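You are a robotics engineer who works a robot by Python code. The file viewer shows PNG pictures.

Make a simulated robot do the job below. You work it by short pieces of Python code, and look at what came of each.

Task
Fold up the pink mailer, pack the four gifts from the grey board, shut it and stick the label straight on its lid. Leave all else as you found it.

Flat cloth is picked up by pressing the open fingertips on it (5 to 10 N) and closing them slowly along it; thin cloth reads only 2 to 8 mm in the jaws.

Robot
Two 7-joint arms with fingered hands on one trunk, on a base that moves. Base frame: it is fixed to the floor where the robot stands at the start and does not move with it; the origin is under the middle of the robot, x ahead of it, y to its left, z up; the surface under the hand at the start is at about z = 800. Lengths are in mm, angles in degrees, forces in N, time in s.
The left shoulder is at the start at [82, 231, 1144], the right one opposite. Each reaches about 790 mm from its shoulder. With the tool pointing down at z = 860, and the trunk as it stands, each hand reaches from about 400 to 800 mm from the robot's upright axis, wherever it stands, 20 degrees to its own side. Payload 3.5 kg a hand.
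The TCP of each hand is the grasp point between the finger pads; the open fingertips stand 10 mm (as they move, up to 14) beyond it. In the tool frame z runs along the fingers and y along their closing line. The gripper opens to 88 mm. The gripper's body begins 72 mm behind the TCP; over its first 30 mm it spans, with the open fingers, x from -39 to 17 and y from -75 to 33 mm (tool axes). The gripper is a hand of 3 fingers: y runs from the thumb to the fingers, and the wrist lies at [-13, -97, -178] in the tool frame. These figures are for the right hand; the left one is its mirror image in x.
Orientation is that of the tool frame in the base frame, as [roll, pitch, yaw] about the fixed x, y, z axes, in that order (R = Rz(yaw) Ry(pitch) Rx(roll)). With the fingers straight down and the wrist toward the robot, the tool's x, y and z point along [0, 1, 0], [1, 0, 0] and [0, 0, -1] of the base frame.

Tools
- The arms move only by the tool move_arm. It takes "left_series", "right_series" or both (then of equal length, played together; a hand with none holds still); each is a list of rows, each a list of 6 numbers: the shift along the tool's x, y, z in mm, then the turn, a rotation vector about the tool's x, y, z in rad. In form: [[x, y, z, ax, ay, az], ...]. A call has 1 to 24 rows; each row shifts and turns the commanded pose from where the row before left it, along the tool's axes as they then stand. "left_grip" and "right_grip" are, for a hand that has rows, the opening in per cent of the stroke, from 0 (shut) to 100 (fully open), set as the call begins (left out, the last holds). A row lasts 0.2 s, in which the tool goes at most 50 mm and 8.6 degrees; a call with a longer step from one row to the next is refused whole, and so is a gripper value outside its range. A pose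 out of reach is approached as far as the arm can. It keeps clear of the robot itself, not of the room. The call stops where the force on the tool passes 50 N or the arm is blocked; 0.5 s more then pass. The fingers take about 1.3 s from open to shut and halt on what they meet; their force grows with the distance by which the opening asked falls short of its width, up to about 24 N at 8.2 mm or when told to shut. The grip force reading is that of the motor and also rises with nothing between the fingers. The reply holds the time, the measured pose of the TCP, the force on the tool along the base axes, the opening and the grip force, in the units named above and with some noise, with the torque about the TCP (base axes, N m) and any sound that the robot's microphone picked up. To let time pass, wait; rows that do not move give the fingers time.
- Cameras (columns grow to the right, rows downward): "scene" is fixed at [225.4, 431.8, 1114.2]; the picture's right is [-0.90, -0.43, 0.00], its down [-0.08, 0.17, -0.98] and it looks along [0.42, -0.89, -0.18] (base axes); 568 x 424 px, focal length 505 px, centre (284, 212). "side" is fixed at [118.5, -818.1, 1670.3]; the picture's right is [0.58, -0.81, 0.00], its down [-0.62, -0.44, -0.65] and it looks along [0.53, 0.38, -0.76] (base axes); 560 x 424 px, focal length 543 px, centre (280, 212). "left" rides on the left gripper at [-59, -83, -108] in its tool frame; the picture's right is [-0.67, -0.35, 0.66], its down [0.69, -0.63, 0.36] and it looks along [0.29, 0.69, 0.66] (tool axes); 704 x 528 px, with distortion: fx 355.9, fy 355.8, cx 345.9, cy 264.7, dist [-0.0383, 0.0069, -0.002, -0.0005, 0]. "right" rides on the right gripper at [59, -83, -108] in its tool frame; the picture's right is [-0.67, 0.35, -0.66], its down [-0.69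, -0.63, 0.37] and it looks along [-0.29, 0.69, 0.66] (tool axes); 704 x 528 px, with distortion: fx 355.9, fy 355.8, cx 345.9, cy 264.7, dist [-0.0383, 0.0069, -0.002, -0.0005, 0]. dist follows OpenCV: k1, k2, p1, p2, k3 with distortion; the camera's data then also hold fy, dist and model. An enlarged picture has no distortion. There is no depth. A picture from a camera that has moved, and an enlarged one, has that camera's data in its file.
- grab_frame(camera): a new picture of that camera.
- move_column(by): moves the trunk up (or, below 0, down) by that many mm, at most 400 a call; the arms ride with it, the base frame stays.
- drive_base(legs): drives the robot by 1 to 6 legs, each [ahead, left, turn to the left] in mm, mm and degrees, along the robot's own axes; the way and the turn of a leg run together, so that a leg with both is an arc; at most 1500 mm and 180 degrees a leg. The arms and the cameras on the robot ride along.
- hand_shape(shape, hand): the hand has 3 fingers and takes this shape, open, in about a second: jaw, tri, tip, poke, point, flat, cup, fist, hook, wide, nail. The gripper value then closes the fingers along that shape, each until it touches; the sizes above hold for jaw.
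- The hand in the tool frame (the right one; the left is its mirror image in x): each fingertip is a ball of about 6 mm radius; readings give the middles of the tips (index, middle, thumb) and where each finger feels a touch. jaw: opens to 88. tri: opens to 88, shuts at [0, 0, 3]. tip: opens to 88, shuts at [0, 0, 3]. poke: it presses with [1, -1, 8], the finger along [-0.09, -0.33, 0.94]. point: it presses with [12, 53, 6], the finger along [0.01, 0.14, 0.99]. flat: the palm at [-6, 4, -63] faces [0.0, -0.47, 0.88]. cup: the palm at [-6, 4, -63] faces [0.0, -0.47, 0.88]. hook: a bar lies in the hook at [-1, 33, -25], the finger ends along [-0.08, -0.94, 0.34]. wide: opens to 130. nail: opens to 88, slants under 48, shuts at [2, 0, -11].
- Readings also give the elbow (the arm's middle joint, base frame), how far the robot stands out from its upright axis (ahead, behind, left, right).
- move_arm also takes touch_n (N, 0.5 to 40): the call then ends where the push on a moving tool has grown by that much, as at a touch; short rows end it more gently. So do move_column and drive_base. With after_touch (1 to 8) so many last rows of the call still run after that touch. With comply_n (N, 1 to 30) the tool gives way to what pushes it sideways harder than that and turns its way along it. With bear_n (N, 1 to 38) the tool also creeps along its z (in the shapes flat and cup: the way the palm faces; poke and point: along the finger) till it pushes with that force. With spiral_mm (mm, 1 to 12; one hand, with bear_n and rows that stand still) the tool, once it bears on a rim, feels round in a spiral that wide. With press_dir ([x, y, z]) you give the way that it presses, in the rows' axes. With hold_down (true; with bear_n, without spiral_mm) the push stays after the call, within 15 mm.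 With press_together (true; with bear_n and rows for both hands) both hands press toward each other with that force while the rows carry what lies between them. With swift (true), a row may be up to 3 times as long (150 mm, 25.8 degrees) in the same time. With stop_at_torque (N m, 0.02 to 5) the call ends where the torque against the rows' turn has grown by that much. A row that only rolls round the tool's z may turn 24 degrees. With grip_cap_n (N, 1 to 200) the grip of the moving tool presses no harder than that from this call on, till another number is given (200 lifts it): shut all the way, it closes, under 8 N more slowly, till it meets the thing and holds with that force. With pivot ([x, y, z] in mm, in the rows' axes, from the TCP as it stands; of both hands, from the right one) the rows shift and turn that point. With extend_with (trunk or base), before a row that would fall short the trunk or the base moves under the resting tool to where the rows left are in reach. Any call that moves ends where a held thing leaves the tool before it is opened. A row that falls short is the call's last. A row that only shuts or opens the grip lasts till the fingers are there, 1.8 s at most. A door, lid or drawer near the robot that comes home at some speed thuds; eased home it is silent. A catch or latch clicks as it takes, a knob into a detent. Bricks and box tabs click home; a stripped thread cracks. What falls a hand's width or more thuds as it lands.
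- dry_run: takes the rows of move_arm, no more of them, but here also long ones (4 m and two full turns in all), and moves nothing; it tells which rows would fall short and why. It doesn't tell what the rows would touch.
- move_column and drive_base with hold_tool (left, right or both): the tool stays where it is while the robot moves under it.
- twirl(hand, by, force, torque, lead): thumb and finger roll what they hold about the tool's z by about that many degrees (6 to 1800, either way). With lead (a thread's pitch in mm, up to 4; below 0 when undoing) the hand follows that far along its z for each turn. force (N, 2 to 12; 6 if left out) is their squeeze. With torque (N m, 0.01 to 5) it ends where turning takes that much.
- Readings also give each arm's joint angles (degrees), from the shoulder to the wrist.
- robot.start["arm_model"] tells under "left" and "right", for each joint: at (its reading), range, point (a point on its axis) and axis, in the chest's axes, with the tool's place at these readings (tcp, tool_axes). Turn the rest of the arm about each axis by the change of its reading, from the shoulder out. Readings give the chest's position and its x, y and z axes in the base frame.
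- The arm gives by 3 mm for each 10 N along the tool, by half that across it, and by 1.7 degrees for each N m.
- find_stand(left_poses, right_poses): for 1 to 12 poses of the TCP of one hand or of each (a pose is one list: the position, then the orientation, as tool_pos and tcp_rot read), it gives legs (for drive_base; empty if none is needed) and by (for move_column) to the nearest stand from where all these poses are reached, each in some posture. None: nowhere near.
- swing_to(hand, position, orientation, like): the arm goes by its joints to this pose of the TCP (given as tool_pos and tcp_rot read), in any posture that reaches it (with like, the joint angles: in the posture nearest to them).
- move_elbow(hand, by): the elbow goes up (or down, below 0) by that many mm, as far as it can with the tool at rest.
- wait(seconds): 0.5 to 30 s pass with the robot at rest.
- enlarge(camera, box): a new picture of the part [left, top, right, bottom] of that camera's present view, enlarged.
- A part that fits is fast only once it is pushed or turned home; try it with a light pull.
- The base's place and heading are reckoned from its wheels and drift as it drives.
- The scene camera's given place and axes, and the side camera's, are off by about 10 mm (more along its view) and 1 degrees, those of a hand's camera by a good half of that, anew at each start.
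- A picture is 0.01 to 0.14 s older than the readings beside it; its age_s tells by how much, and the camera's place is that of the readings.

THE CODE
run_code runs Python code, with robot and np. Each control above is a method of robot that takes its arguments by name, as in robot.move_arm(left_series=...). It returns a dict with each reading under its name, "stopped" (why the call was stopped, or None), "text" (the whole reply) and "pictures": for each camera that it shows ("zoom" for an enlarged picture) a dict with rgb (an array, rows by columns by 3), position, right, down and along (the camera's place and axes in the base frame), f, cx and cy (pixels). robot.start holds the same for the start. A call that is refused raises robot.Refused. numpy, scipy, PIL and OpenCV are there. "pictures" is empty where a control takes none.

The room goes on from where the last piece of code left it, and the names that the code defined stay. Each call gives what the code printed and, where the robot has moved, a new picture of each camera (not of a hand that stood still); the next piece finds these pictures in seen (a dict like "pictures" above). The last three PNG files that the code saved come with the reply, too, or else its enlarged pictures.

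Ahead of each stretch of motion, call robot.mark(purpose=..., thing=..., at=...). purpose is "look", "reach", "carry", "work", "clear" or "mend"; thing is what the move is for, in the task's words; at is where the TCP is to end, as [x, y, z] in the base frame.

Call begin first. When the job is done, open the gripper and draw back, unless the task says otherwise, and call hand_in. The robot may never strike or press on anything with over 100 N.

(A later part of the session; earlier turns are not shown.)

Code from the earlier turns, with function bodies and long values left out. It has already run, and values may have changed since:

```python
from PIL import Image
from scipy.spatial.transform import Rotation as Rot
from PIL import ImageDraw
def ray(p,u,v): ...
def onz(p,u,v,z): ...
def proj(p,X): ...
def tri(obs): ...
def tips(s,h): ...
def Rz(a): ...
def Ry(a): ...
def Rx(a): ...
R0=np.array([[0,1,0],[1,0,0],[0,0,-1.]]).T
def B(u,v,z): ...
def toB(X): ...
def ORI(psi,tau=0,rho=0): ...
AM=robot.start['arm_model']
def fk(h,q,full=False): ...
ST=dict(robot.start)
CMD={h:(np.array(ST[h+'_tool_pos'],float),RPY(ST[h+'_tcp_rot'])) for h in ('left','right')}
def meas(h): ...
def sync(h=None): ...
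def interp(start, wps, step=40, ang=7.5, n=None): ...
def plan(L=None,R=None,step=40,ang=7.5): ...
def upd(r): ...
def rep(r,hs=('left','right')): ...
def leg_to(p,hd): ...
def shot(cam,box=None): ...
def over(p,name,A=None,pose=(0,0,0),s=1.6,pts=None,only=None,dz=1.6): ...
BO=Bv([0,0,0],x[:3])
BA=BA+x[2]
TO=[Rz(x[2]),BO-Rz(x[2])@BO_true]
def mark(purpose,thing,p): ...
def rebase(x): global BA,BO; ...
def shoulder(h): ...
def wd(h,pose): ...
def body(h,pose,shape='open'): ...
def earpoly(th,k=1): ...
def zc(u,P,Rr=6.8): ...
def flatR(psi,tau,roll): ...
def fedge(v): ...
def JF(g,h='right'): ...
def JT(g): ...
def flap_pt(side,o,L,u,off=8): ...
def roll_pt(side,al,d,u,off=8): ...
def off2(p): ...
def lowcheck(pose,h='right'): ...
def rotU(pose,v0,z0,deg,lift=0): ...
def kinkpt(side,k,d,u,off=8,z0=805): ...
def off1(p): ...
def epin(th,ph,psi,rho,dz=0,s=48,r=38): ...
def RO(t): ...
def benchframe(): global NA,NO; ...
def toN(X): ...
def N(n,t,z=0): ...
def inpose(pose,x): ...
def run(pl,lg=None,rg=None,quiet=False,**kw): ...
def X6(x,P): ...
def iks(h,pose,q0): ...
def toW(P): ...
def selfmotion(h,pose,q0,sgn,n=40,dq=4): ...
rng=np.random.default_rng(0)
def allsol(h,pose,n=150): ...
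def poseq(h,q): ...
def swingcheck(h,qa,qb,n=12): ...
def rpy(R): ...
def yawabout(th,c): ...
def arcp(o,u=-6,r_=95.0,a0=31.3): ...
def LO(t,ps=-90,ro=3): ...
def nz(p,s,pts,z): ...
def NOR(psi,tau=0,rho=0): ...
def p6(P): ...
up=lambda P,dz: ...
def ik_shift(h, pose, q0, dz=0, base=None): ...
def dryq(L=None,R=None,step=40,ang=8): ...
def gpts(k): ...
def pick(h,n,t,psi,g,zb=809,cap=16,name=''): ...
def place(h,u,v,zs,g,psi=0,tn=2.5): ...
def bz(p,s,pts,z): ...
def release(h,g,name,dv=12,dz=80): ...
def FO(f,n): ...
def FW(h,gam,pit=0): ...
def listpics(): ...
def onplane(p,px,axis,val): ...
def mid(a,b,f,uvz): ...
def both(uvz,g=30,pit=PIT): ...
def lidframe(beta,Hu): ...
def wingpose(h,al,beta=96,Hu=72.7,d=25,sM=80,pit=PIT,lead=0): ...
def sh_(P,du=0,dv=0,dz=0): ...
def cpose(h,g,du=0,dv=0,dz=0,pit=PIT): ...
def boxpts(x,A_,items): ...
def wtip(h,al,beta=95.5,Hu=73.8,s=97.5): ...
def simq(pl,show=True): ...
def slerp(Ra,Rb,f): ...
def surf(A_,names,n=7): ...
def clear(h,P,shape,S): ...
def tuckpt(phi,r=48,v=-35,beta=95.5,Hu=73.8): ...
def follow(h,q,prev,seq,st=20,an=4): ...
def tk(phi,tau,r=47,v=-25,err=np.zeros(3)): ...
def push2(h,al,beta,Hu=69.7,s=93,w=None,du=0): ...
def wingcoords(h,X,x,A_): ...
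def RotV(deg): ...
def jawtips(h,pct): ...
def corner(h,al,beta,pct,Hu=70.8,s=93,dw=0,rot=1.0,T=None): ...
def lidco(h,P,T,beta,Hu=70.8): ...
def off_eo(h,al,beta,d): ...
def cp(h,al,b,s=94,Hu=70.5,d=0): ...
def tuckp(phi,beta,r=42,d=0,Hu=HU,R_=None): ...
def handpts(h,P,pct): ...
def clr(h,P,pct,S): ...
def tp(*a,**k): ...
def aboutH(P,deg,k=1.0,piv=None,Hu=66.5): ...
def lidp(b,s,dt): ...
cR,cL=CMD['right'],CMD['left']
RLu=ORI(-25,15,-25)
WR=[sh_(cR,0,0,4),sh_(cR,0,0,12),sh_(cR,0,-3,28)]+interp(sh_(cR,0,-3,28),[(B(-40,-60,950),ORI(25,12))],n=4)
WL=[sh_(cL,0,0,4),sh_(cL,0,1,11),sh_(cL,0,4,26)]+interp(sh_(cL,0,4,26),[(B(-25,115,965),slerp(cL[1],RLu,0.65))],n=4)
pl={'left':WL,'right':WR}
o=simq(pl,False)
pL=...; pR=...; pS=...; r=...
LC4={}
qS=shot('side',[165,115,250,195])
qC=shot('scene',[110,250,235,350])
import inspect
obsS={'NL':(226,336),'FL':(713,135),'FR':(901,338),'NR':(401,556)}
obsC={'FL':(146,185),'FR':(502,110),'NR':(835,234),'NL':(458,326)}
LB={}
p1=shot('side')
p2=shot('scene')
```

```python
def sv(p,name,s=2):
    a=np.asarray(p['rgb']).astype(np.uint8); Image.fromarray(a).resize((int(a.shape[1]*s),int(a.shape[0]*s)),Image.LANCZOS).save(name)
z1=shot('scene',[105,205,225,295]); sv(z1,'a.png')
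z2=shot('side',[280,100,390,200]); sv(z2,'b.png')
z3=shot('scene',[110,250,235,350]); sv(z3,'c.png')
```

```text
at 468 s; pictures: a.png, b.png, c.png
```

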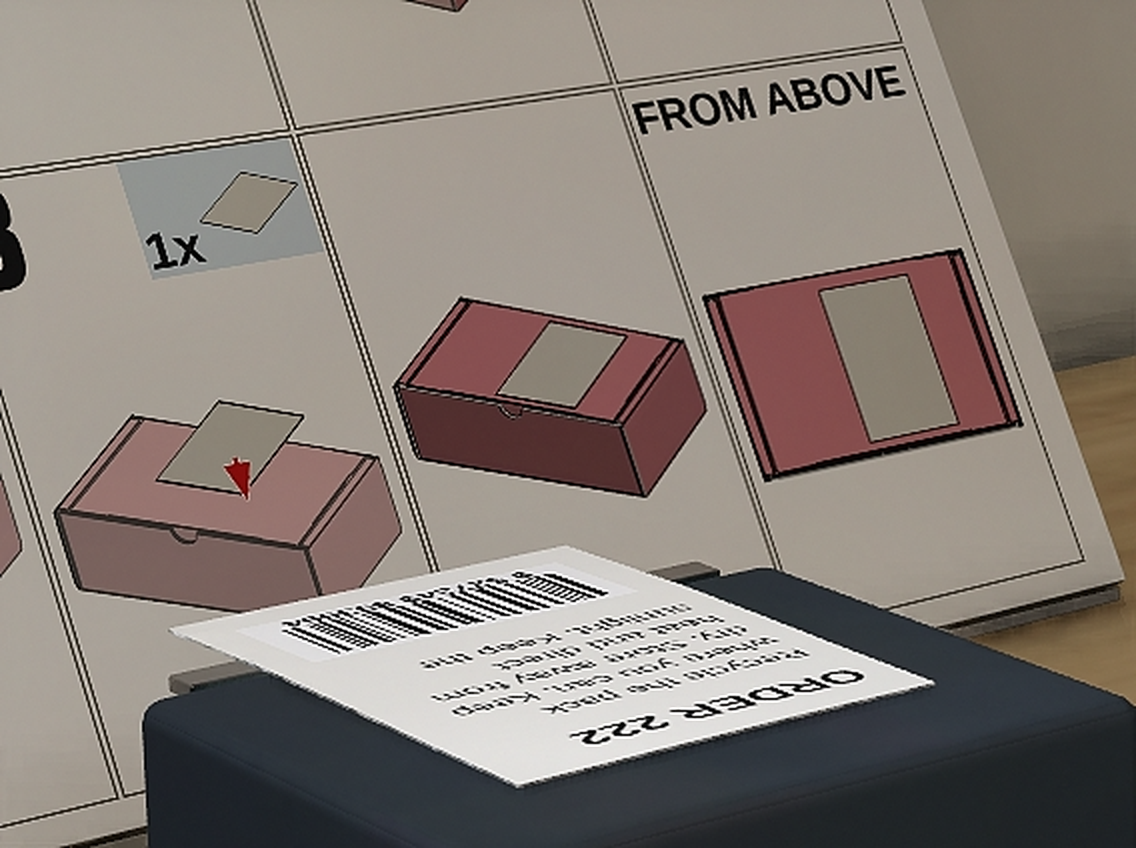

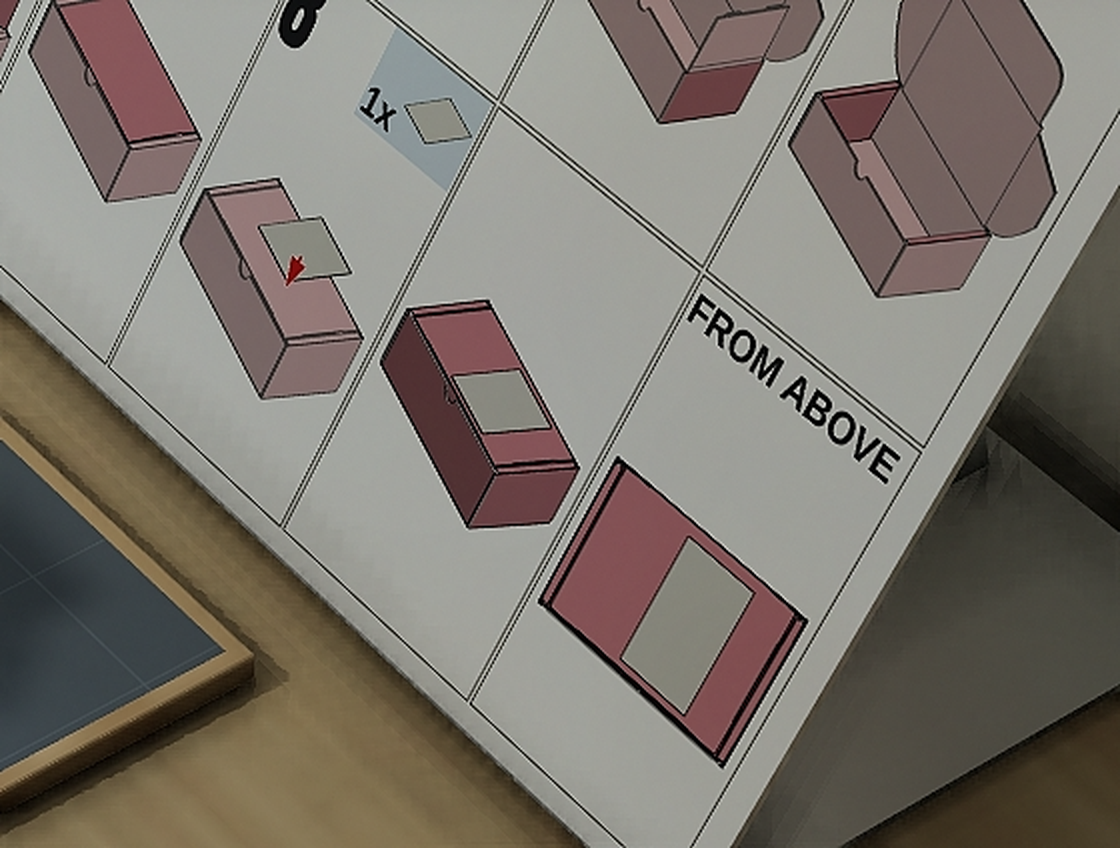

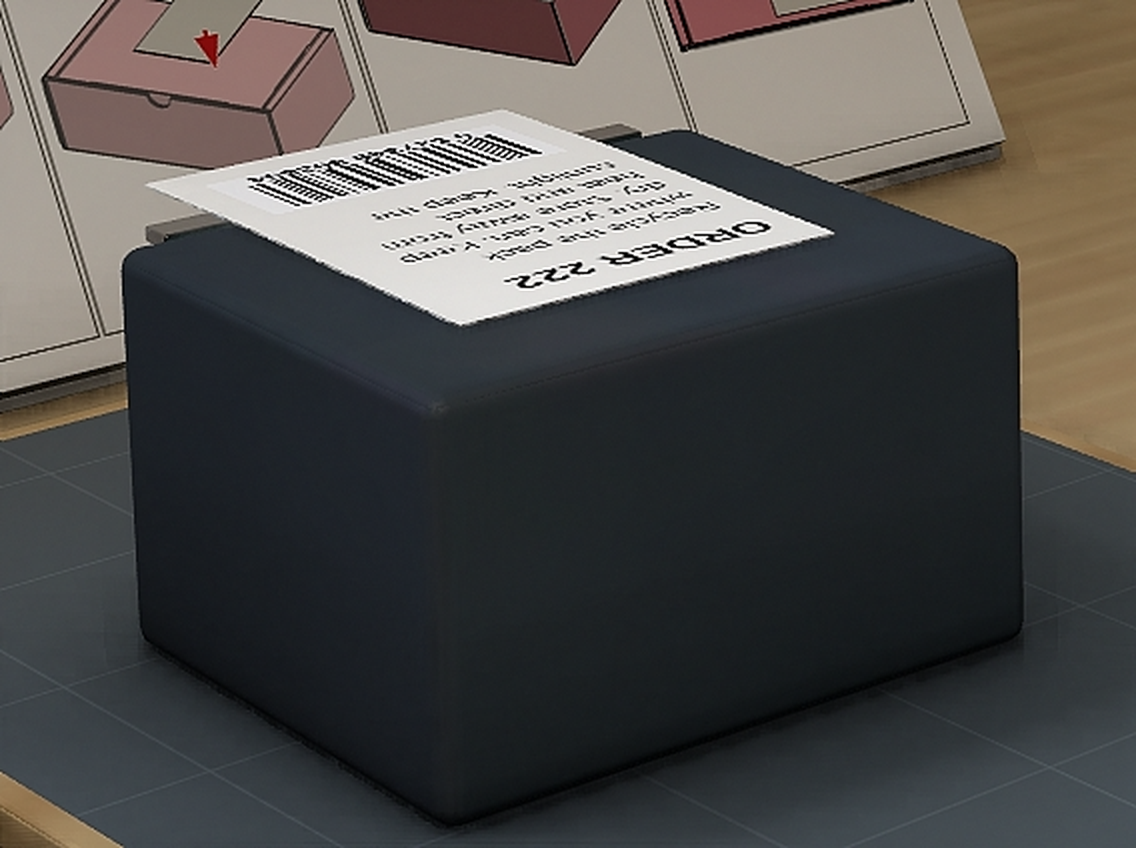

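```python
print({k:(np.round(v,2) if not isinstance(v,(str,dict)) else '..') for k,v in ST.items() if 'chest' in k or 'trunk' in k or 'robot' in k})
print([toN(shoulder(h)).round(0) for h in('left','right')])
print(AM['right']['range'])
```

```text
{'trunk travel left (down, up)': array([-201.,  254.]), 'robot x, y, heading': array([ -26.3, -236.8,  -36.7]), 'chest position': array([  -7. , -252.1, 1122.7]), 'chest axes': array([[ 0.8, -0.6, -0.2],
       [ 0.6,  0.8, -0. ],
       [ 0.1, -0.1,  1. ]])}
[array([ 198.,  -33., 1144.]), array([  50., -481., 1118.])]
[[-66.0, 170.0], [-23.0, 147.0], [-147.0, 147.0], [2.0, 144.0], [-164.0, 164.0], [-164.0, 164.0], [-172.0, 172.0]]
at 468 s; pictures: none, as the robot has not moved
```

```python
Cx=np.array(ST['chest axes']); Cp=np.array(ST['chest position'])
print(Cx.round(3),toN(Cp).round(0))
for h in('left','right'):
    q=np.array(ST[h+'_joint angles']); P,R,pts,axs=fk(h,q,True); print(h,toN(toW(pts)).round(0).tolist(), toN(toW(P)).round(0), toN(meas(h)[0]).round(0))
# label frame
LCn=np.array([toN(LB[k]) for k in('NL','FL','FR','NR')]); lc=LCn.mean(0)
d=(LCn[1]-LCn[0])+(LCn[2]-LCn[3]); lyaw=np.degrees(np.arctan2(d[1],d[0])); print('label',lc.round(1),round(lyaw,2))
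LDn=np.array([toN(LC4[k]) for k in('FL','BL','BR','FR')]); dc=LDn.mean(0)
d1=(LDn[1]-LDn[0])+(LDn[2]-LDn[3]); d2=(LDn[0]-LDn[3])+(LDn[1]-LDn[2]); print('lid',dc.round(1),np.degrees(np.arctan2(d1[1],d1[0])).round(2),(np.degrees(np.arctan2(d2[1],d2[0]))-90).round(2))
def virt(h,pose,base,dz=0):
    x,y,hd=ST['robot x, y, heading']; p,R=pose
    b_=N(base[0],base[1]); M=Rz(hd-(NA+base[2])); return (M@(p-b_)+[x,y,-dz],M@R)
def unvirt(p,base,dz=0):
    x,y,hd=ST['robot x, y, heading']; b_=N(base[0],base[1]); M=Rz(hd-(NA+base[2])); return (np.asarray(p)-[x,y,-dz])@M+b_
def sols(h,pose,base,dz=0,n=40,show=True):
    P=virt(h,pose,base,dz); rg=np.array(AM[h]['range']); S=[]
    for k in range(n):
        q,e=iks(h,P,rg[:,0]+rng.random(7)*(rg[:,1]-rg[:,0]))
        if e<0.5 and all(np.abs(q-s).max()>15 for s in S): S.append(q)
    S=sorted(S,key=lambda q:(q[4]>0,q[5]>0,toW(fk(h,q,True)[2][3])[2]))
    if show:
        print(' wd',wd(h,P).round(0))
        for q in S: print('  ',q.round(0),toN(unvirt(toW(fk(h,q,True)[2][3]),base,dz)).round(0))
    return S
Pp=(N(803,31,885),NOR(88,58)); Pl=(N(618,-427,886),NOR(86,50))
for base in [(165,-230,22),(190,-200,10)]:
    print(base); print('pick'); sols('right',Pp,base); print('place'); sols('right',Pl,base)
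```

```text
[[ 0.8 -0.6 -0.2]
 [ 0.6  0.8 -0. ]
 [ 0.1 -0.1  1. ]] [  77. -240. 1123.]
left [[162.0, -83.0, 1117.0], [191.0, -22.0, 1117.0], [238.0, 34.0, 1065.0], [373.0, 148.0, 946.0], [427.0, 75.0, 977.0], [487.0, -87.0, 1066.0], [512.0, -131.0, 1045.0]] [ 554. -253.  970.] [ 556. -254.  967.]
right [[63.0, -415.0, 1118.0], [63.0, -482.0, 1125.0], [110.0, -551.0, 1090.0], [244.0, -698.0, 1015.0], [313.0, -636.0, 1041.0], [406.0, -480.0, 1110.0], [445.0, -466.0, 1073.0]] [ 525. -425.  955.] [ 527. -427.  951.]
label [756.2  60.  884.7] -1.99
lid [ 574.  -372.8  869.5] -4.5 -3.94
(165, -230, 22)
pick
 wd 597.0
   [  73.   19.  -61.   24. -160.  -63. -102.] [ 586. -320. 1002.]
   [  79.   20.  -92.   24. -124.  -66. -109.] [ 592. -316. 1019.]
   [  82.   20. -107.   24. -107.  -68. -111.] [ 593. -312. 1026.]
   [  87.   15. -145.   23.  -64.  -78. -109.] [ 590. -294. 1037.]
   [ 67.  10.  -9.  23. -74.  68.  54.] [ 570. -307.  982.]
   [ 71.  17. -48.  24. -28.  63.  47.] [ 582. -319.  996.]
   [ 73.  19. -61.  24. -13.  63.  44.] [ 586. -320. 1003.]
   [ 68.   7.   8.  23. 127. -72. -85.] [ 565. -299.  981.]
   [ 82.  -2. 111.  24.  39. -93. -88.] [ 562. -262. 1013.]
   [ 80.  20. -99.  24.  28.  67.  34.] [ 593. -314. 1023.]
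   [ 87.   2. 143.  23. 135.  92.  30.] [ 571. -265. 1028.]
   [  87.   15. -145.   23.   71.   78.   26.] [ 590. -294. 1037.]
place
 wd 408.0
   [ -21.   79.   -1.  102. -162.  -71. -101.] [ 383. -718. 1066.]
   [  -4.   99.  -35.  103. -133.  -77. -123.] [ 444. -700. 1143.]
   [  61.  103. -110.  104. -121.  -84. -131.] [ 481. -675. 1175.]
   [  11.   14.   53.  103. -132.  144.   59.] [ 374. -505.  831.]
   [-18.  60.  13. 102. -49.  77.  59.] [ 346. -699.  986.]
   [-15.  93. -18. 102.  -3.  74.  22.] [ 423. -710. 1121.]
   [  11.   14.   54.  103.  162. -144.   -7.] [ 375. -504.  831.]
   [   3.   21.   44.  103.  156. -125.  -25.] [ 352. -551.  844.]
   [  -7.   35.   31.  102.  157. -101.  -46.] [ 332. -621.  885.]
   [ 20. 103. -64. 104.   9.  80.   7.] [ 462. -688. 1160.]
   [ 36. 103. -82. 104.  10.  82.   5.] [ 470. -683. 1166.]
(190, -200, 10)
pick
 wd 612.0
place
 wd 424.0
   [   7.   82.  -26.   99. -162.  -73.  -98.] [ 377. -710. 1060.]
   [  96.   86. -145.   99. -113.  -90. -132.] [ 492. -653. 1183.]
   [  16.   16.   41.   99. -132.  143.   58.] [ 371. -507.  836.]
   [  11.   24.   32.   99. -112.  125.   67.] [ 351. -550.  848.]
   [  2.  45.  13.  98. -77.  95.  70.] [ 330. -641.  909.]
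   [  1.  70.  -9.  98. -40.  76.  54.] [ 352. -701. 1009.]
   [ 15.  88. -39.  99. -14.  74.  33.] [ 394. -709. 1088.]
   [  18.   14.   43.   99.  162. -147.   -6.] [ 375. -500.  835.]
   [  1.  48.  11.  98. 162. -92. -56.] [ 331. -649.  918.]
   [ 54.  94. -90. 100.   2.  79.  15.] [ 438. -692. 1141.]
   [  82.   91. -125.  100.    8.   84.    4.] [ 467. -673. 1167.]
   [  96.   86. -145.   99.   14.   90.   -5.] [ 492. -653. 1183.]
at 468 s; pictures: none, as the robot has not moved
```

```python
from scipy.optimize import least_squares
def fitchest():
    global Cx,Cp
    Cp=np.array(ST['chest position']); hd=ST['robot x, y, heading'][2]
    def res(x):
        C=(Rz(hd+x[0])@Ry(x[1])@Rx(x[2])); o=[]
        for h in('left','right'):
            P,R=fk(h,np.array(ST[h+'_joint angles'])); m=meas(h); o+=list(Cp+C@P-m[0]); o+=list(100*Rot.from_matrix((C@R).T@m[1]).as_rotvec())
        return o
    s=least_squares(res,[0,8,0]); Cx=(Rz(hd+s.x[0])@Ry(s.x[1])@Rx(s.x[2])).T; return s.x.round(2),np.round(s.fun,1)
print(fitchest())
def shoulder(h): return toW(fk(h,np.array(ST[h+'_joint angles']),True)[2][1])
print([toN(shoulder(h)).round(0) for h in('left','right')])
print('bar',[toN(onz(qS,x/2,y/2,884.)).round(1) for x,y in[(797,431),(828,418),(555,160),(585,148)]])
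print('block',[toN(onz(qS,x/2,y/2,882.)).round(1) for x,y in[(808,462),(333,675),(66,340),(528,149)]])
Pp=(N(801,30,885),NOR(88,58)); Pl=(N(617,-426,890),NOR(86,55)); Lp=(N(575,-365,883),NOR(-4,2))
qp=np.array([71,25,-48,30,-28,63,47.]); ql=np.array([0,75,-20,100,-25,75,45.]); qL=np.array(ST['left_joint angles'])
for base in [(232,-60,0),(232,-100,0),(232,-140,0),(212,-100,5),(196,-120,10),(196,-160,10),(165,-160,22)]:
    o=[]
    for h,P,q0 in(('right',Pp,qp),('right',Pl,ql),('left',Lp,qL)):
        V=virt(h,P,base); q,e=iks(h,V,q0); print(base,h,q.round(0),round(e,1),'wd',wd(h,V).round(0),'el',toN(unvirt(toW(fk(h,q,True)[2][3]),base)).round(0))
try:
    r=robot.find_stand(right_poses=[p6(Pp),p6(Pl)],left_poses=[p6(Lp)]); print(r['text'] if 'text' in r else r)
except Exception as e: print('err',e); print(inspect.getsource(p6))
```

```text
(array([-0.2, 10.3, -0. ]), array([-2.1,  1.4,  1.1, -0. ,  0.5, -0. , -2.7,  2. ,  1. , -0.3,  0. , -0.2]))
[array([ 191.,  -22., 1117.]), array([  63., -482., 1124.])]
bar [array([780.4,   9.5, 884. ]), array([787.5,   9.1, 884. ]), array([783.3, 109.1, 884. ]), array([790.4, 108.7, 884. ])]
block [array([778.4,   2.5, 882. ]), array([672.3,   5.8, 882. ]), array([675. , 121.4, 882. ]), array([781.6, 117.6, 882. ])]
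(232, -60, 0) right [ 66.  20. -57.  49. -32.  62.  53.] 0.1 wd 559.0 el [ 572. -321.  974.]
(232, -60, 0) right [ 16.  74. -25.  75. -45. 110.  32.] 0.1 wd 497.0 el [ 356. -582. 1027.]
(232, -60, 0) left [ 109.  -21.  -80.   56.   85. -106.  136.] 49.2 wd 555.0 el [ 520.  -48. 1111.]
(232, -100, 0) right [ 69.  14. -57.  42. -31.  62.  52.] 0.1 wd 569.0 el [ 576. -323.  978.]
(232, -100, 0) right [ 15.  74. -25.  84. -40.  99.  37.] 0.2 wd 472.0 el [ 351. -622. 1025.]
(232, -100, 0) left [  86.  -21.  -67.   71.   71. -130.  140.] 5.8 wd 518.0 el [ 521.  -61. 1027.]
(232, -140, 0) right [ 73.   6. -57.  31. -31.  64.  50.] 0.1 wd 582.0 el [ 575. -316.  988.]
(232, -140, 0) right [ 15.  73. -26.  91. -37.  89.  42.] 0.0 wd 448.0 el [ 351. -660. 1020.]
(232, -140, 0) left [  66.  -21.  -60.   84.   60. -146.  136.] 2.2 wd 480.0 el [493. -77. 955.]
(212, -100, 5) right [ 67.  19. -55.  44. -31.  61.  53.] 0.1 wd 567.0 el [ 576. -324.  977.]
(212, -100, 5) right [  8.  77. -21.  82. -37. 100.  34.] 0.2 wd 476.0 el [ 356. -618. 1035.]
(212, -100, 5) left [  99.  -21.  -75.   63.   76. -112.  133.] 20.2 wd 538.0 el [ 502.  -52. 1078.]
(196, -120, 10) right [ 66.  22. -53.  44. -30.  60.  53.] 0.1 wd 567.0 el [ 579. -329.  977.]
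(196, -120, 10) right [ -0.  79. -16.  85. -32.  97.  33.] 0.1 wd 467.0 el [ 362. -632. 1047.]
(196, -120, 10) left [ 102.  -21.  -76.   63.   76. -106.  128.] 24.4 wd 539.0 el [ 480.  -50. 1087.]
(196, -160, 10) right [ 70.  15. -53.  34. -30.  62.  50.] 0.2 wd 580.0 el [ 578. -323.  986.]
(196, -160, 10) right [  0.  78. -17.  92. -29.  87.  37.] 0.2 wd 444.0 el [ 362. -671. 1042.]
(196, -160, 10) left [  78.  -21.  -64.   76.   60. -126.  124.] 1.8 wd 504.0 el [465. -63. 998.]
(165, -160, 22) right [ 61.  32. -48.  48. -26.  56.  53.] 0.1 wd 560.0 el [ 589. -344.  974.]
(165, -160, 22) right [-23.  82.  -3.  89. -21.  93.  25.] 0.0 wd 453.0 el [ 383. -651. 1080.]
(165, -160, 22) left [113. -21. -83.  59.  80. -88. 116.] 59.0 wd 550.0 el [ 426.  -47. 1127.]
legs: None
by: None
at 468 s; pictures: scene, side
```

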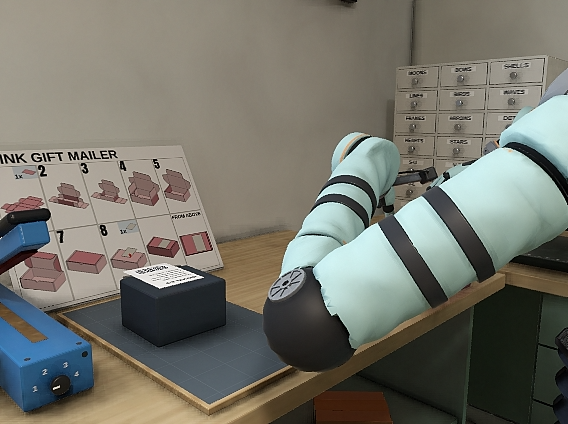

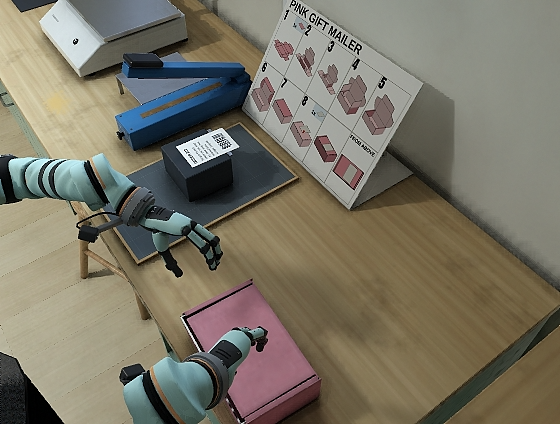

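```python
print({k:v for k,v in ST.items() if 'stand' in k or 'out' in k})
def ntr(R):
    M=Rz(-NA)@R@R0.T; a=Rot.from_matrix(M).as_euler('ZYX',degrees=True); return np.array([a[0],-a[1],a[2]]).round(1)
print('L',ntr(meas('left')[1]),'R',ntr(meas('right')[1]))
print('handle',toN(tri([(p2,44,212),(p1,130,62)])[0]).round(0),toN(tri([(p2,44,212),(p1,130,62)])[0]))
print('stool',[toN(onz(p1,x,y,0.)).round(0) for x,y in[(83,277),(144,318)]])
base=(228,-140,0)
def rideN(p): return toN(unvirt(p,base))
for h in('left','right'):
    P,R,pts,axs=fk(h,np.array(ST[h+'_joint angles']),True); print(h,'after',rideN(toW(pts[3])).round(0),rideN(toW(pts[4])).round(0),rideN(toW(pts[5])).round(0),rideN(meas(h)[0]).round(0))
Pre=(N(795,-75,925),NOR(88,58))
q1,e=iks('right',virt('right',Pre,base),np.array([55,35,-50,60,-30,65,52.])); print('pre',q1.round(0),e,rideN(toW(fk('right',q1,True)[2][3])).round(0))
q0=np.array(ST['right_joint angles'])
for s in np.linspace(0,1,9):
    q=q0+(q1-q0)*s; P,R,pts,axs=fk('right',q,True); Pw=(toW(P),Cx.T@R); a_,ra=body('right',Pw,'open'); a_=np.array([rideN(a) for a in a_])
    print(round(s,2),'tcp',rideN(Pw[0]).round(0),'cam',a_[0].round(0),'wrist',a_[1].round(0),'el',rideN(toW(pts[3])).round(0),'minz',(a_[:,2]-ra).min().round(0))
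seq=[virt('right',P,base) for P in [(N(801,-25,888),NOR(88,58)),Pp,(N(803,28,930),NOR(88,58)),(N(720,-200,960),NOR(87,57)),(N(617,-426,935),NOR(86,55)),Pl,(N(615,-470,895),NOR(86,55))]]
q,em,wo,ez,out=follow('right',q1,virt('right',Pre,base),seq)
for (q,el) in out: print(q,rideN(N(*el)).round(0))
print(em,wo)
for Lw in [(N(640,30,990),NOR(-45,-5))]:
    seq=[virt('left',P,base) for P in [Lw,(N(640,-150,985),NOR(-60,-8)),(N(615,-325,930),NOR(-70,-8)),(N(615,-335,880),NOR(-70,-8)),(N(540,-390,880),NOR(-70,-8))]]
    q,em,wo,ez,out=follow('left',np.array(ST['left_joint angles']),meas('left'),seq)
    for (q,el) in out: print('L',q,rideN(N(*el)).round(0))
    print(em,wo)
```

```text
{'stands out': [562.0, 260.0, 532.0, 464.0], "left joints allow a turn about the tool's z of": [270.0, -70.0], "right joints allow a turn about the tool's z of": [60.0, -280.0]}
L [-40.8  27.3 -22.9] R [19.2 11.5  0. ]
handle [ 695.  252. 1015.] [ 695.1  252.  1015.3]
stool [array([442., 610.,   0.]), array([548., 322.,   0.])]
left after [426. 315. 945.] [499. 261. 976.] [ 602.  122. 1064.] [716. -18. 967.]
right after [ 541. -532. 1014.] [ 590. -454. 1039.] [ 636. -278. 1108.] [ 737. -192.  951.]
pre [ 66.  28. -55.  60. -32.  58.  61.] 0.10764125181941384 [ 568. -440.  985.]
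0.0 tcp [ 734. -192.  952.] cam [ 616. -203. 1042.] wrist [ 636. -278. 1108.] el [ 541. -532. 1014.] minz 933.0
0.12 tcp [ 780. -163.  966.] cam [ 654. -186. 1041.] wrist [ 665. -274. 1091.] el [ 546. -522. 1009.] minz 937.0
0.25 tcp [ 820. -141.  982.] cam [ 687. -175. 1037.] wrist [ 692. -270. 1072.] el [ 550. -511. 1005.] minz 945.0
0.38 tcp [ 849. -124.  997.] cam [ 712. -169. 1029.] wrist [ 717. -268. 1052.] el [ 554. -499. 1001.] minz 953.0
0.5 tcp [ 863. -108. 1006.] cam [ 728. -168. 1015.] wrist [ 739. -267. 1030.] el [ 558. -488.  997.] minz 957.0
0.62 tcp [ 863.  -94. 1004.] cam [ 736. -170.  994.] wrist [ 759. -268. 1007.] el [ 561. -476.  994.] minz 952.0
0.75 tcp [849. -81. 989.] cam [ 738. -177.  968.] wrist [ 775. -270.  983.] el [ 564. -464.  991.] minz 933.0
0.88 tcp [826. -73. 962.] cam [ 736. -189.  940.] wrist [ 789. -273.  960.] el [ 566. -452.  988.] minz 909.0
1.0 tcp [795. -75. 925.] cam [ 731. -208.  912.] wrist [ 801. -278.  937.] el [ 568. -440.  985.] minz 874.0
[ 69.  16. -56.  44. -33.  63.  53.] [ 572. -375.  977.]
[ 74.   4. -55.  27. -33.  66.  49.] [ 571. -307.  992.]
[ 74.  11. -55.  41. -32.  57.  59.] [ 581. -340. 1000.]
[ 52.  55. -48.  94. -28.  52.  68.] [ 496. -578. 1002.]
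[ 20.  84. -33.  96. -24.  86.  40.] [ 356. -672. 1073.]
[ 21.  78. -37.  91. -29.  88.  37.] [ 362. -664. 1043.]
[ 20.  80. -36.  84. -32.  99.  32.] [ 360. -667. 1052.]
0.2549931345404798 24.899830052051772
L [ 60.  72. -31. 133. 109. -92.  54.] [ 478.  347. 1093.]
L [  82.   39.  -51.  117.  104. -101.   62.] [ 596.  189. 1082.]
L [ 86.   7. -59.  90.  89. -95.  52.] [ 595.   25. 1050.]
L [ 81.   5. -62.  87.  82. -90.  48.] [ 583.   19. 1020.]
L [ 84.  -6. -66.  85.  78. -92.  60.] [ 562.  -38. 1024.]
0.03593059962486267 11.24344264850069
at 468 s; pictures: none, as the robot has not moved
```

```python
leg=leg_to(N(228,-140),NA+0); print(leg)
mark('reach','label',N(801,30,885))
r=robot.drive_base(legs=[leg]); upd(r); print(r['text'][:1500])
for h in('left','right'): sync(h); print(h,toN(meas(h)[0]).round(0),ntr(meas(h)[1]))
x,y,hd=ST['robot x, y, heading']; print(toN([x,y,0]).round(1),hd-NA, fitchest())
```

```text
[159.89960264486405, 116.93814493003529, 16.44183973324672]
t: 470.4
left_tool_pos: [675.3, -269.0, 968.8]
left_tcp_rot: [150.5, 20.2, 35.1]
left_contact_force: [0.3, -0.1, 0.2]
left_moment: [0.02, 0.01, 0.0]
left_gripper_width: 54.2
left_finger_force: 0.0
left_shape: jaw
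left_fingertips: [[-4.4, 32.6, 3.4], [9.1, 33.1, 3.0], [0.5, -33.5, 2.1]]
left_joint angles: [30.5, 51.1, -15.4, 128.9, 68.3, -58.8, 49.2]
left_elbow: [515.1, 142.5, 947.9]
right_tool_pos: [636.0, -439.7, 950.9]
right_tcp_rot: [168.6, -0.1, 105.6]
right_contact_force: [0.0, -0.1, -0.5]
right_moment: [0.01, -0.02, 0.0]
right_gripper_width: 62.9
right_finger_force: 0.0
right_shape: jaw
right_fingertips: [[6.1, 37.0, 4.4], [-8.7, 37.2, 4.8], [0.5, -38.3, 3.5]]
right_joint angles: [61.7, 46.0, -42.2, 120.2, 69.9, -86.3, 64.5]
right_elbow: [337.5, -695.8, 1011.9]
trunk travel left (down, up): [-201.0, 254.0]
robot x, y, heading: [176.3, -215.7, -20.4]
stands out: [562.0, 261.0, 531.0, 464.0]
chest position: [198.6, -226.1, 1122.1]
chest axes: [[0.9251, -0.3379, -0.1732], [0.343, 0.9393, -0.0002], [0.1628, -0.0592, 0.9849]]
stops so far: 1, the hardest at 56 N
left [723. -20. 969.] [-23.6  27.5 -22.9]
right [ 745. -194.  951.] [35.8 11.4  0.1]
[ 236.4 -142.6    0. ] -0.14183973324671584 (array([ 0.1, 10.2,  0.2]), array([-2. ,  0.8,  0.1, -0.5, -0. , -0.5, -2.8,  0.9,  1.6,  0.3, -0.1, -0.5]))
at 470 s; pictures: scene, right, left, side
```

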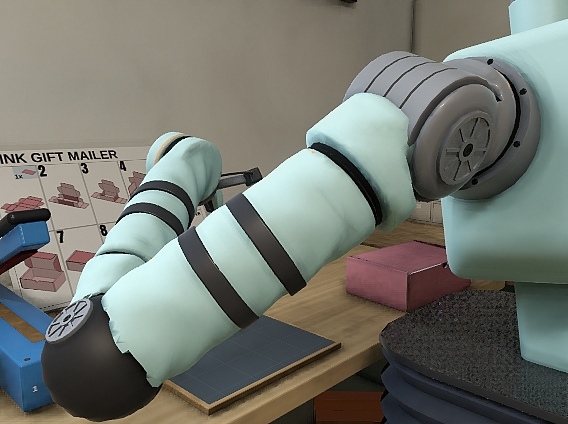

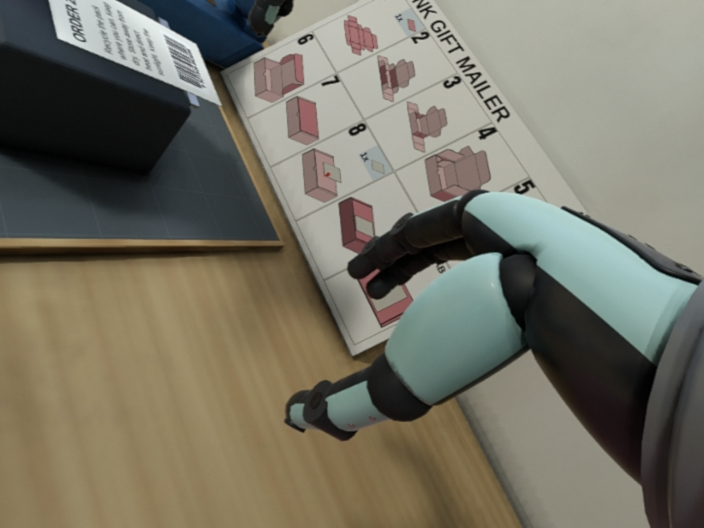

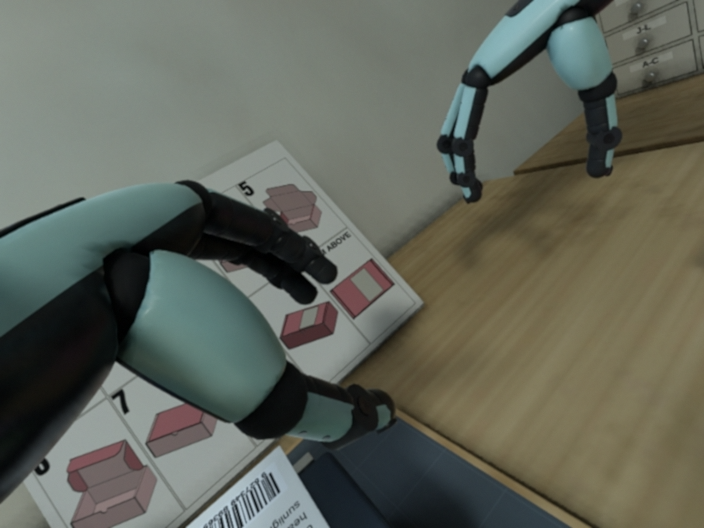

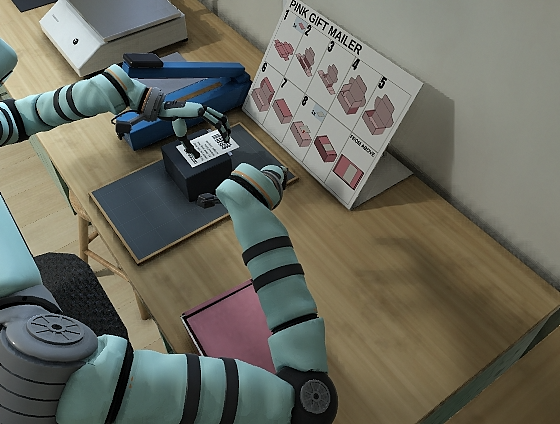

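```python
def ovz(p,name,pts,s=2):
    im=Image.fromarray(np.asarray(p['rgb']).astype(np.uint8)); im=im.resize((int(im.width*s),int(im.height*s)),Image.LANCZOS); d=ImageDraw.Draw(im,'RGBA')
    uvs=proj(p,np.array(pts))*s
    for uv in uvs: d.ellipse([uv[0]-4,uv[1]-4,uv[0]+4,uv[1]+4],outline=(255,0,0))
    im.save(name); return uvs.round(0).tolist()
BAR=[N(780.4,9.5,884),N(787.5,9.1,884)]
zr=shot('right',[40,0,260,165]); print(ovz(zr,'a.png',list(LB.values())+BAR,1.6))
zl=shot('left',[170,400,340,528]); print(ovz(zl,'b.png',list(LB.values())+BAR,1.6))
zs=shot('side',[165,95,265,195]); print(ovz(zs,'c.png',list(LB.values())+list(tips(ST,'left')),2))
```

```text
[[-1.0, -185.0], [809.0, 264.0], [939.0, 576.0], [100.0, 225.0], [788.0, 563.0], [830.0, 580.0]]
[[221.0, 2763.0], [113.0, 864.0], [787.0, 255.0], [1419.0, 1273.0], [999.0, 339.0], [970.0, 297.0]]
[[229.0, 439.0], [619.0, 278.0], [769.0, 440.0], [369.0, 614.0], [641.0, 366.0], [647.0, 342.0], [398.0, 490.0]]
at 470 s; pictures: a.png, b.png, c.png
```

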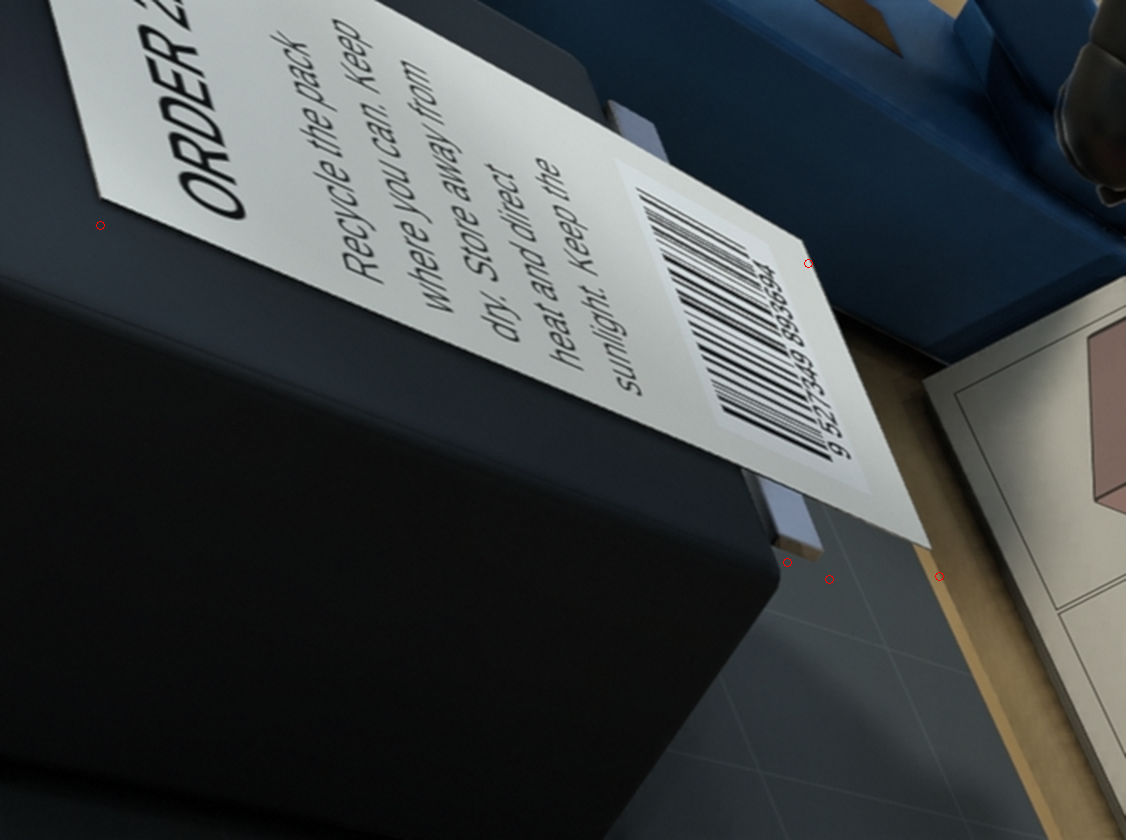

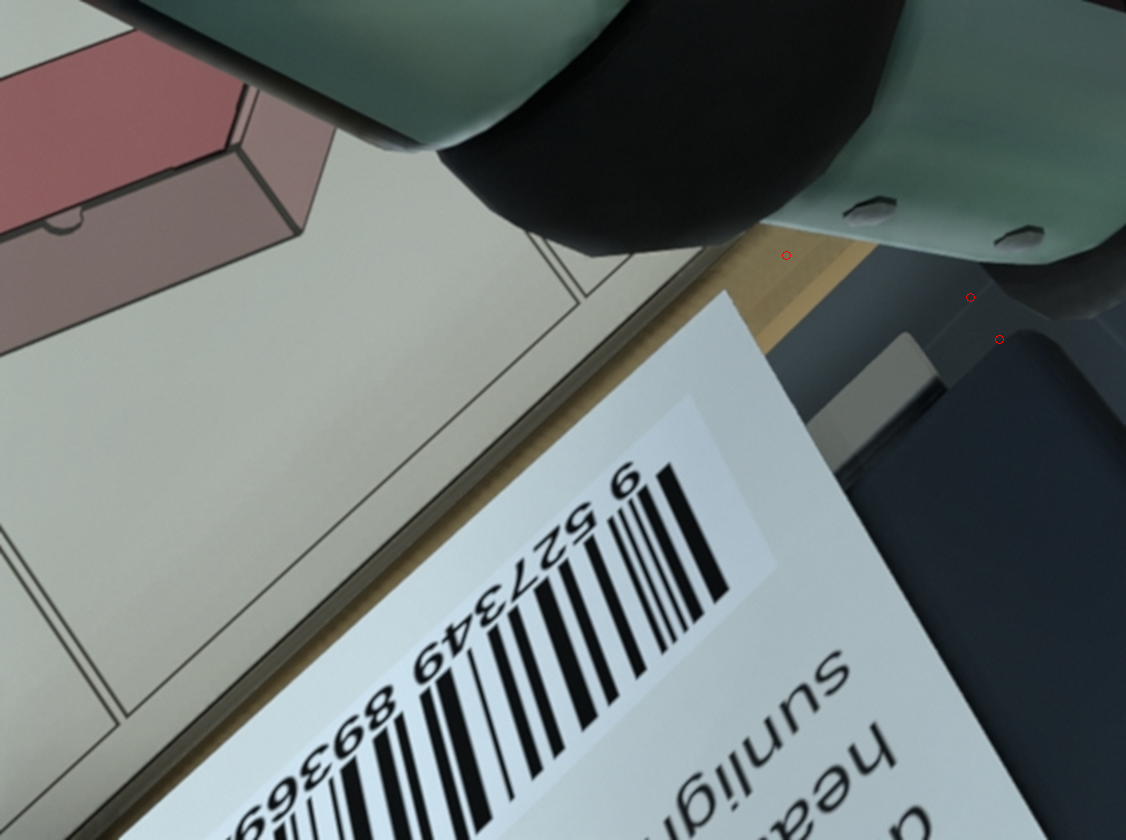

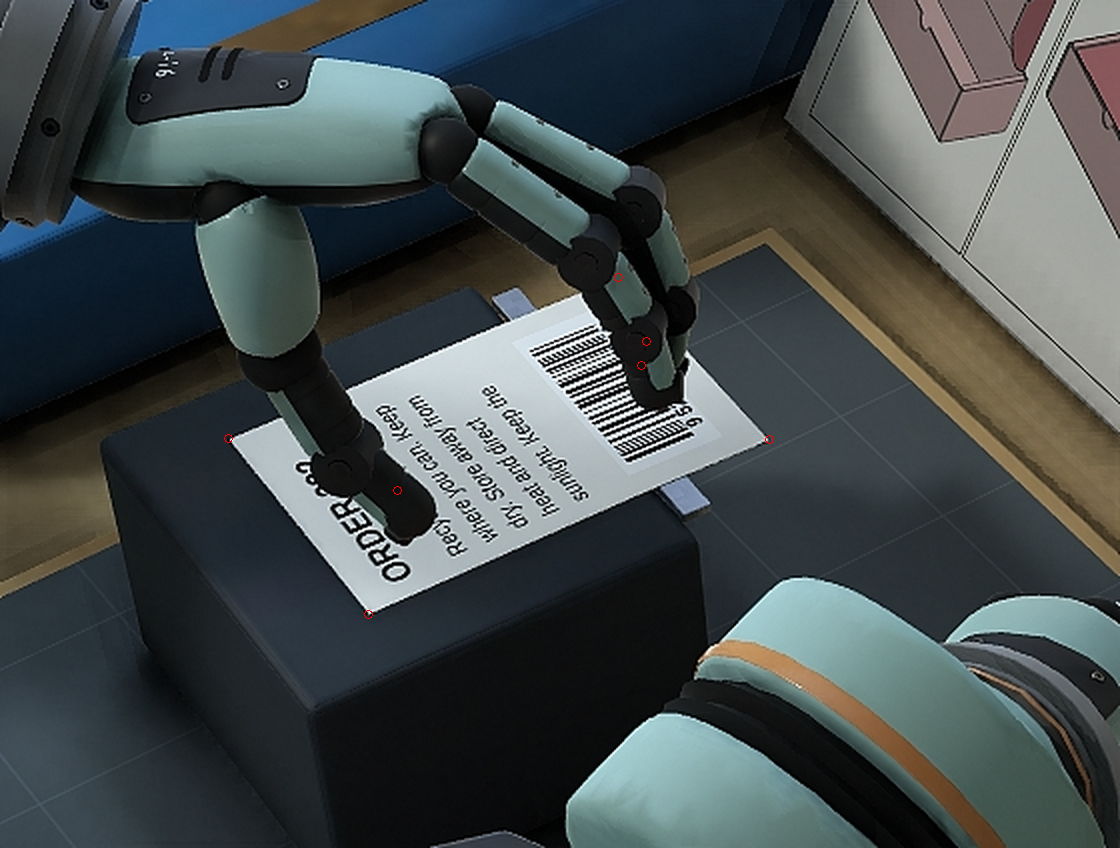

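```python
obs=[(zr,LB['FL'],(803,240),1.6),(zr,LB['FR'],(931,548),1.6),(zr,LB['NR'],(100,198),1.6),(zr,BAR[0],(776,538),1.6),(zr,BAR[1],(822,551),1.6),
     (zl,LB['FR'],(725,290),1.6),(zl,BAR[1],(905,332),1.6),(zl,BAR[0],(940,376),1.6)]
c0=LB['FR'].copy()
def TX(X,x): return (np.asarray(X)-c0)@Rz(x[2]).T+c0+Rz(NA)@np.array([x[0],x[1],x[3]])
def res(x,w=1):
    o=[]
    for p,X,uv,s in obs:
        oo,d=ray(p,uv[0]/s,uv[1]/s); D=TX(X,x)-oo; o+=list(D-d*(D@d))
    return o+[x[3]*w,x[2]*1.0]
for w in(0.3,5):
    s=least_squares(lambda x:res(x,w),[0,0,0,0]); print(s.x.round(2),np.linalg.norm(np.array(s.fun[:-2]).reshape(-1,3),axis=1).round(1))
print('FR tri',toN(tri([(zr,931/1.6,548/1.6),(zl,725/1.6,290/1.6)])[0]).round(1),toN(LB['FR']).round(1))
T=tips(ST,'left')
for X,uv in((T[2],(412,512)),(T[0],(657,388))): print((toN(X)-toN(onz(zs,uv[0]/2,uv[1]/2,X[2]))).round(1))
```

```text
[1.1 6.4 0.4 0.3] [0.2 0.4 0.5 1.2 0.4 0.8 1.  0.5]
[1.3 6.5 0.3 0. ] [0.2 0.4 0.5 1.2 0.4 0.9 1.  0.6]
FR tri [813.2  26.8 884.9] [812.1  20.2 884.3]
[1.  8.3 0. ]
[1.1 8.4 0. ]
at 470 s; pictures: none, as the robot has not moved
```

```python
def applydrift(x,c):
    global TO,BO,BA,LB,LC4
    M=Rz(x[2]); t=c+Rz(NA)@np.array([x[0],x[1],0])-M@c; t[2]=0
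    TO=[M@TO[0],M@TO[1]+t]; BO=M@BO+t; BA+=x[2]
    LB={k:M@v+t for k,v in LB.items()}; LC4={k:M@v+t for k,v in LC4.items()}; benchframe()
rebase([3.2,-0.4,1.7])
applydrift([1.2,6.8,0.2],c0)
print({k:toN(v).round(1) for k,v in LB.items()}); print({k:toB(v).round(1) for k,v in LC4.items()}, BA-NA)
x,y,hd=ST['robot x, y, heading']; print(toN([x,y,0]).round(1),hd-NA)
Lw=(N(660,45,1010),NOR(-40,5,-5))
pl=plan(L=[Lw],step=30,ang=6); simq(pl); run(pl,dry=True)
Pre=(N(797,-70,915),NOR(88,58))
q1,e=iks('right',Pre,np.array([66,28,-55,60,-32,58,61.])); print('pre',q1.round(0),e,toN(toW(fk('right',q1,True)[2][3])).round(0))
q0=np.array(ST['right_joint angles'])
for s in np.linspace(0,1,9):
    q=q0+(q1-q0)*s; P,R,pts,axs=fk('right',q,True); Pw=(toW(P),Cx.T@R); a_,ra=body('right',Pw,'open'); a_=toN(a_)
    print(round(s,2),'tcp',toN(Pw[0]).round(0),'cam',a_[0].round(0),'el',toN(toW(pts[3])).round(0),'minz',(a_[:,2]-ra).min().round(0),'maxn',(a_[:,0]+ra).max().round(0),'maxt',(a_[:,1]+ra).max().round(0))
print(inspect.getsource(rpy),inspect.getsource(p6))
```

```text
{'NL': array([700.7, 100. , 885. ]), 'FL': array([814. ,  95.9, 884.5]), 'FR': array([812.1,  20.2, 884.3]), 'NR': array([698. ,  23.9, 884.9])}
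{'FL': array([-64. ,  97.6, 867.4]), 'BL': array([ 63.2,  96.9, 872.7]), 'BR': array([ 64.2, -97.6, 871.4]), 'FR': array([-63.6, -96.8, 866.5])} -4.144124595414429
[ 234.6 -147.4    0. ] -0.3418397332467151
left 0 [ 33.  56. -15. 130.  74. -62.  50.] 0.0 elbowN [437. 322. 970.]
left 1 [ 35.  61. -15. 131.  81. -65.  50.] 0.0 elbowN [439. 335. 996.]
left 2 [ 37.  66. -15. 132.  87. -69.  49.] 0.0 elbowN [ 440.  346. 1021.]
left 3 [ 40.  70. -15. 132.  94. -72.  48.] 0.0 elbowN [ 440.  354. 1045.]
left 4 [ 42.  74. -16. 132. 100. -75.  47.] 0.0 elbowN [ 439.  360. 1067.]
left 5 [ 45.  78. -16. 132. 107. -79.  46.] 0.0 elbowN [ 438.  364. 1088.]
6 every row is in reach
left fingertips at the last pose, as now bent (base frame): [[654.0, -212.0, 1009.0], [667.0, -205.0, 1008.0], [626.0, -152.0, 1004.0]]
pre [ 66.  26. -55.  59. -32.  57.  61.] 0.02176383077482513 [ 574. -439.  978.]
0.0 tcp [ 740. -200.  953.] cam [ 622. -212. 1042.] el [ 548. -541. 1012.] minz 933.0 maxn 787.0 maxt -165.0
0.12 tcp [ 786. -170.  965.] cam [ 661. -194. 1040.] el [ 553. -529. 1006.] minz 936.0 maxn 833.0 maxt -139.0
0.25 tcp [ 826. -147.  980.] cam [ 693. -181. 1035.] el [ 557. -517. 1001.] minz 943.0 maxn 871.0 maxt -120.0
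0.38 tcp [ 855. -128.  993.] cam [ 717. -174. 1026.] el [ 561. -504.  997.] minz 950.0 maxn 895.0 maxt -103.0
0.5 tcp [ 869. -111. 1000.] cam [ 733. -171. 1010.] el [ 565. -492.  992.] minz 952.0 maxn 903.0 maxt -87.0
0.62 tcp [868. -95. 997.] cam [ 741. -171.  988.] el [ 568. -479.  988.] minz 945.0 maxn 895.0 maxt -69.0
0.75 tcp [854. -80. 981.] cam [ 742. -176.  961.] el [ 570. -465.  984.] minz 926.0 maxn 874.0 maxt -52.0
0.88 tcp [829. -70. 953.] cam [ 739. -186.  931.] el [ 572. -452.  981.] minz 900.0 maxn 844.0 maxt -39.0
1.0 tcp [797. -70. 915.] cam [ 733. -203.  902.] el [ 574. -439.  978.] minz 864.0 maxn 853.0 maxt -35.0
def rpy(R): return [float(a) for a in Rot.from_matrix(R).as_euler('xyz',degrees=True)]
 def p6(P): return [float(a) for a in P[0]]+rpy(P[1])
at 470 s; pictures: scene, side
```

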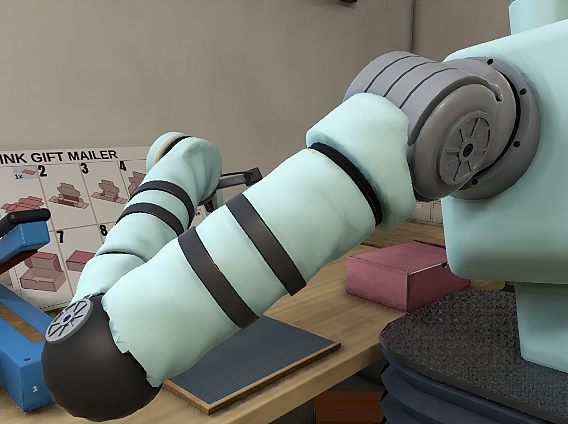

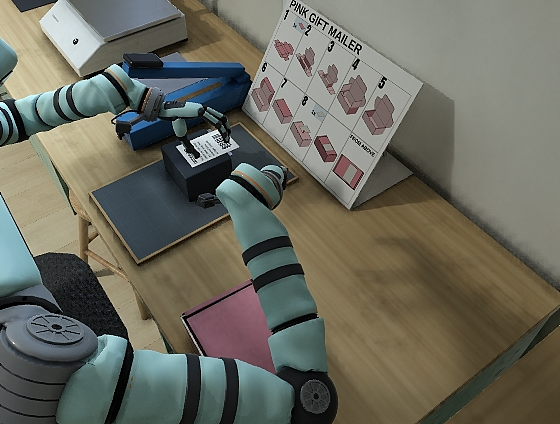

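```python
mark('clear','label',Lw[0])
pl=plan(L=[Lw],step=40,ang=7.5); r=run(pl)
if not r['stopped']:
    mark('reach','label',Pre[0])
    r=robot.swing_to(hand='right',position=[float(a) for a in Pre[0]],orientation=rpy(Pre[1]),like=[float(a) for a in q1]); upd(r); rep(r,['right']); sync('right')
    print(toN(meas('right')[0]).round(1),ntr(meas('right')[1]),toN(ST['right_elbow']).round(0),fitchest())
```

```text
t 471.8 stopped: None
left B [  55.7  423.6 1010.1] cmdErr [0.2 0.6 0.1] 0.1 F [0.  0.  0.2] w 54.2 ff 0.1 q [45, 79, -17, 133, 107, -78, 46]
   tips [[79.6, 400.6, 1009.9], [87.9, 411.3, 1009.1], [29.0, 443.2, 1005.1]] elbow [-193.  725. 1092.]
  >> left joints allow a turn about the tool's z of: [80.0, -80.0]
  >> stops so far: 1, the hardest at 56 N
t 474.5 stopped: None
right B [200.2 319.  915.4] cmdErr [ 43.9 134.5 -35.5] 68.9 F [0.6 0.3 0.3] w 63.1 ff 0.1 q [65, 26, -55, 61, -31, 55, 60]
   tips [[193.2, 342.1, 944.5], [208.0, 343.0, 944.5], [200.4, 301.7, 881.0]] elbow [  3. -72. 980.]
  >> stops so far: 1, the hardest at 56 N
[796.8 -69.1 915.4] [88.1 58.1 -0.4] [ 572. -445.  980.] (array([ 0.2, 10.2, -0.1]), array([-2.4,  1. ,  1.2,  0.3,  0. , -0.4, -2.6, -0.4,  0.5, -0. ,  0. , -0.2]))
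at 475 s; pictures: scene, right, left, side
```

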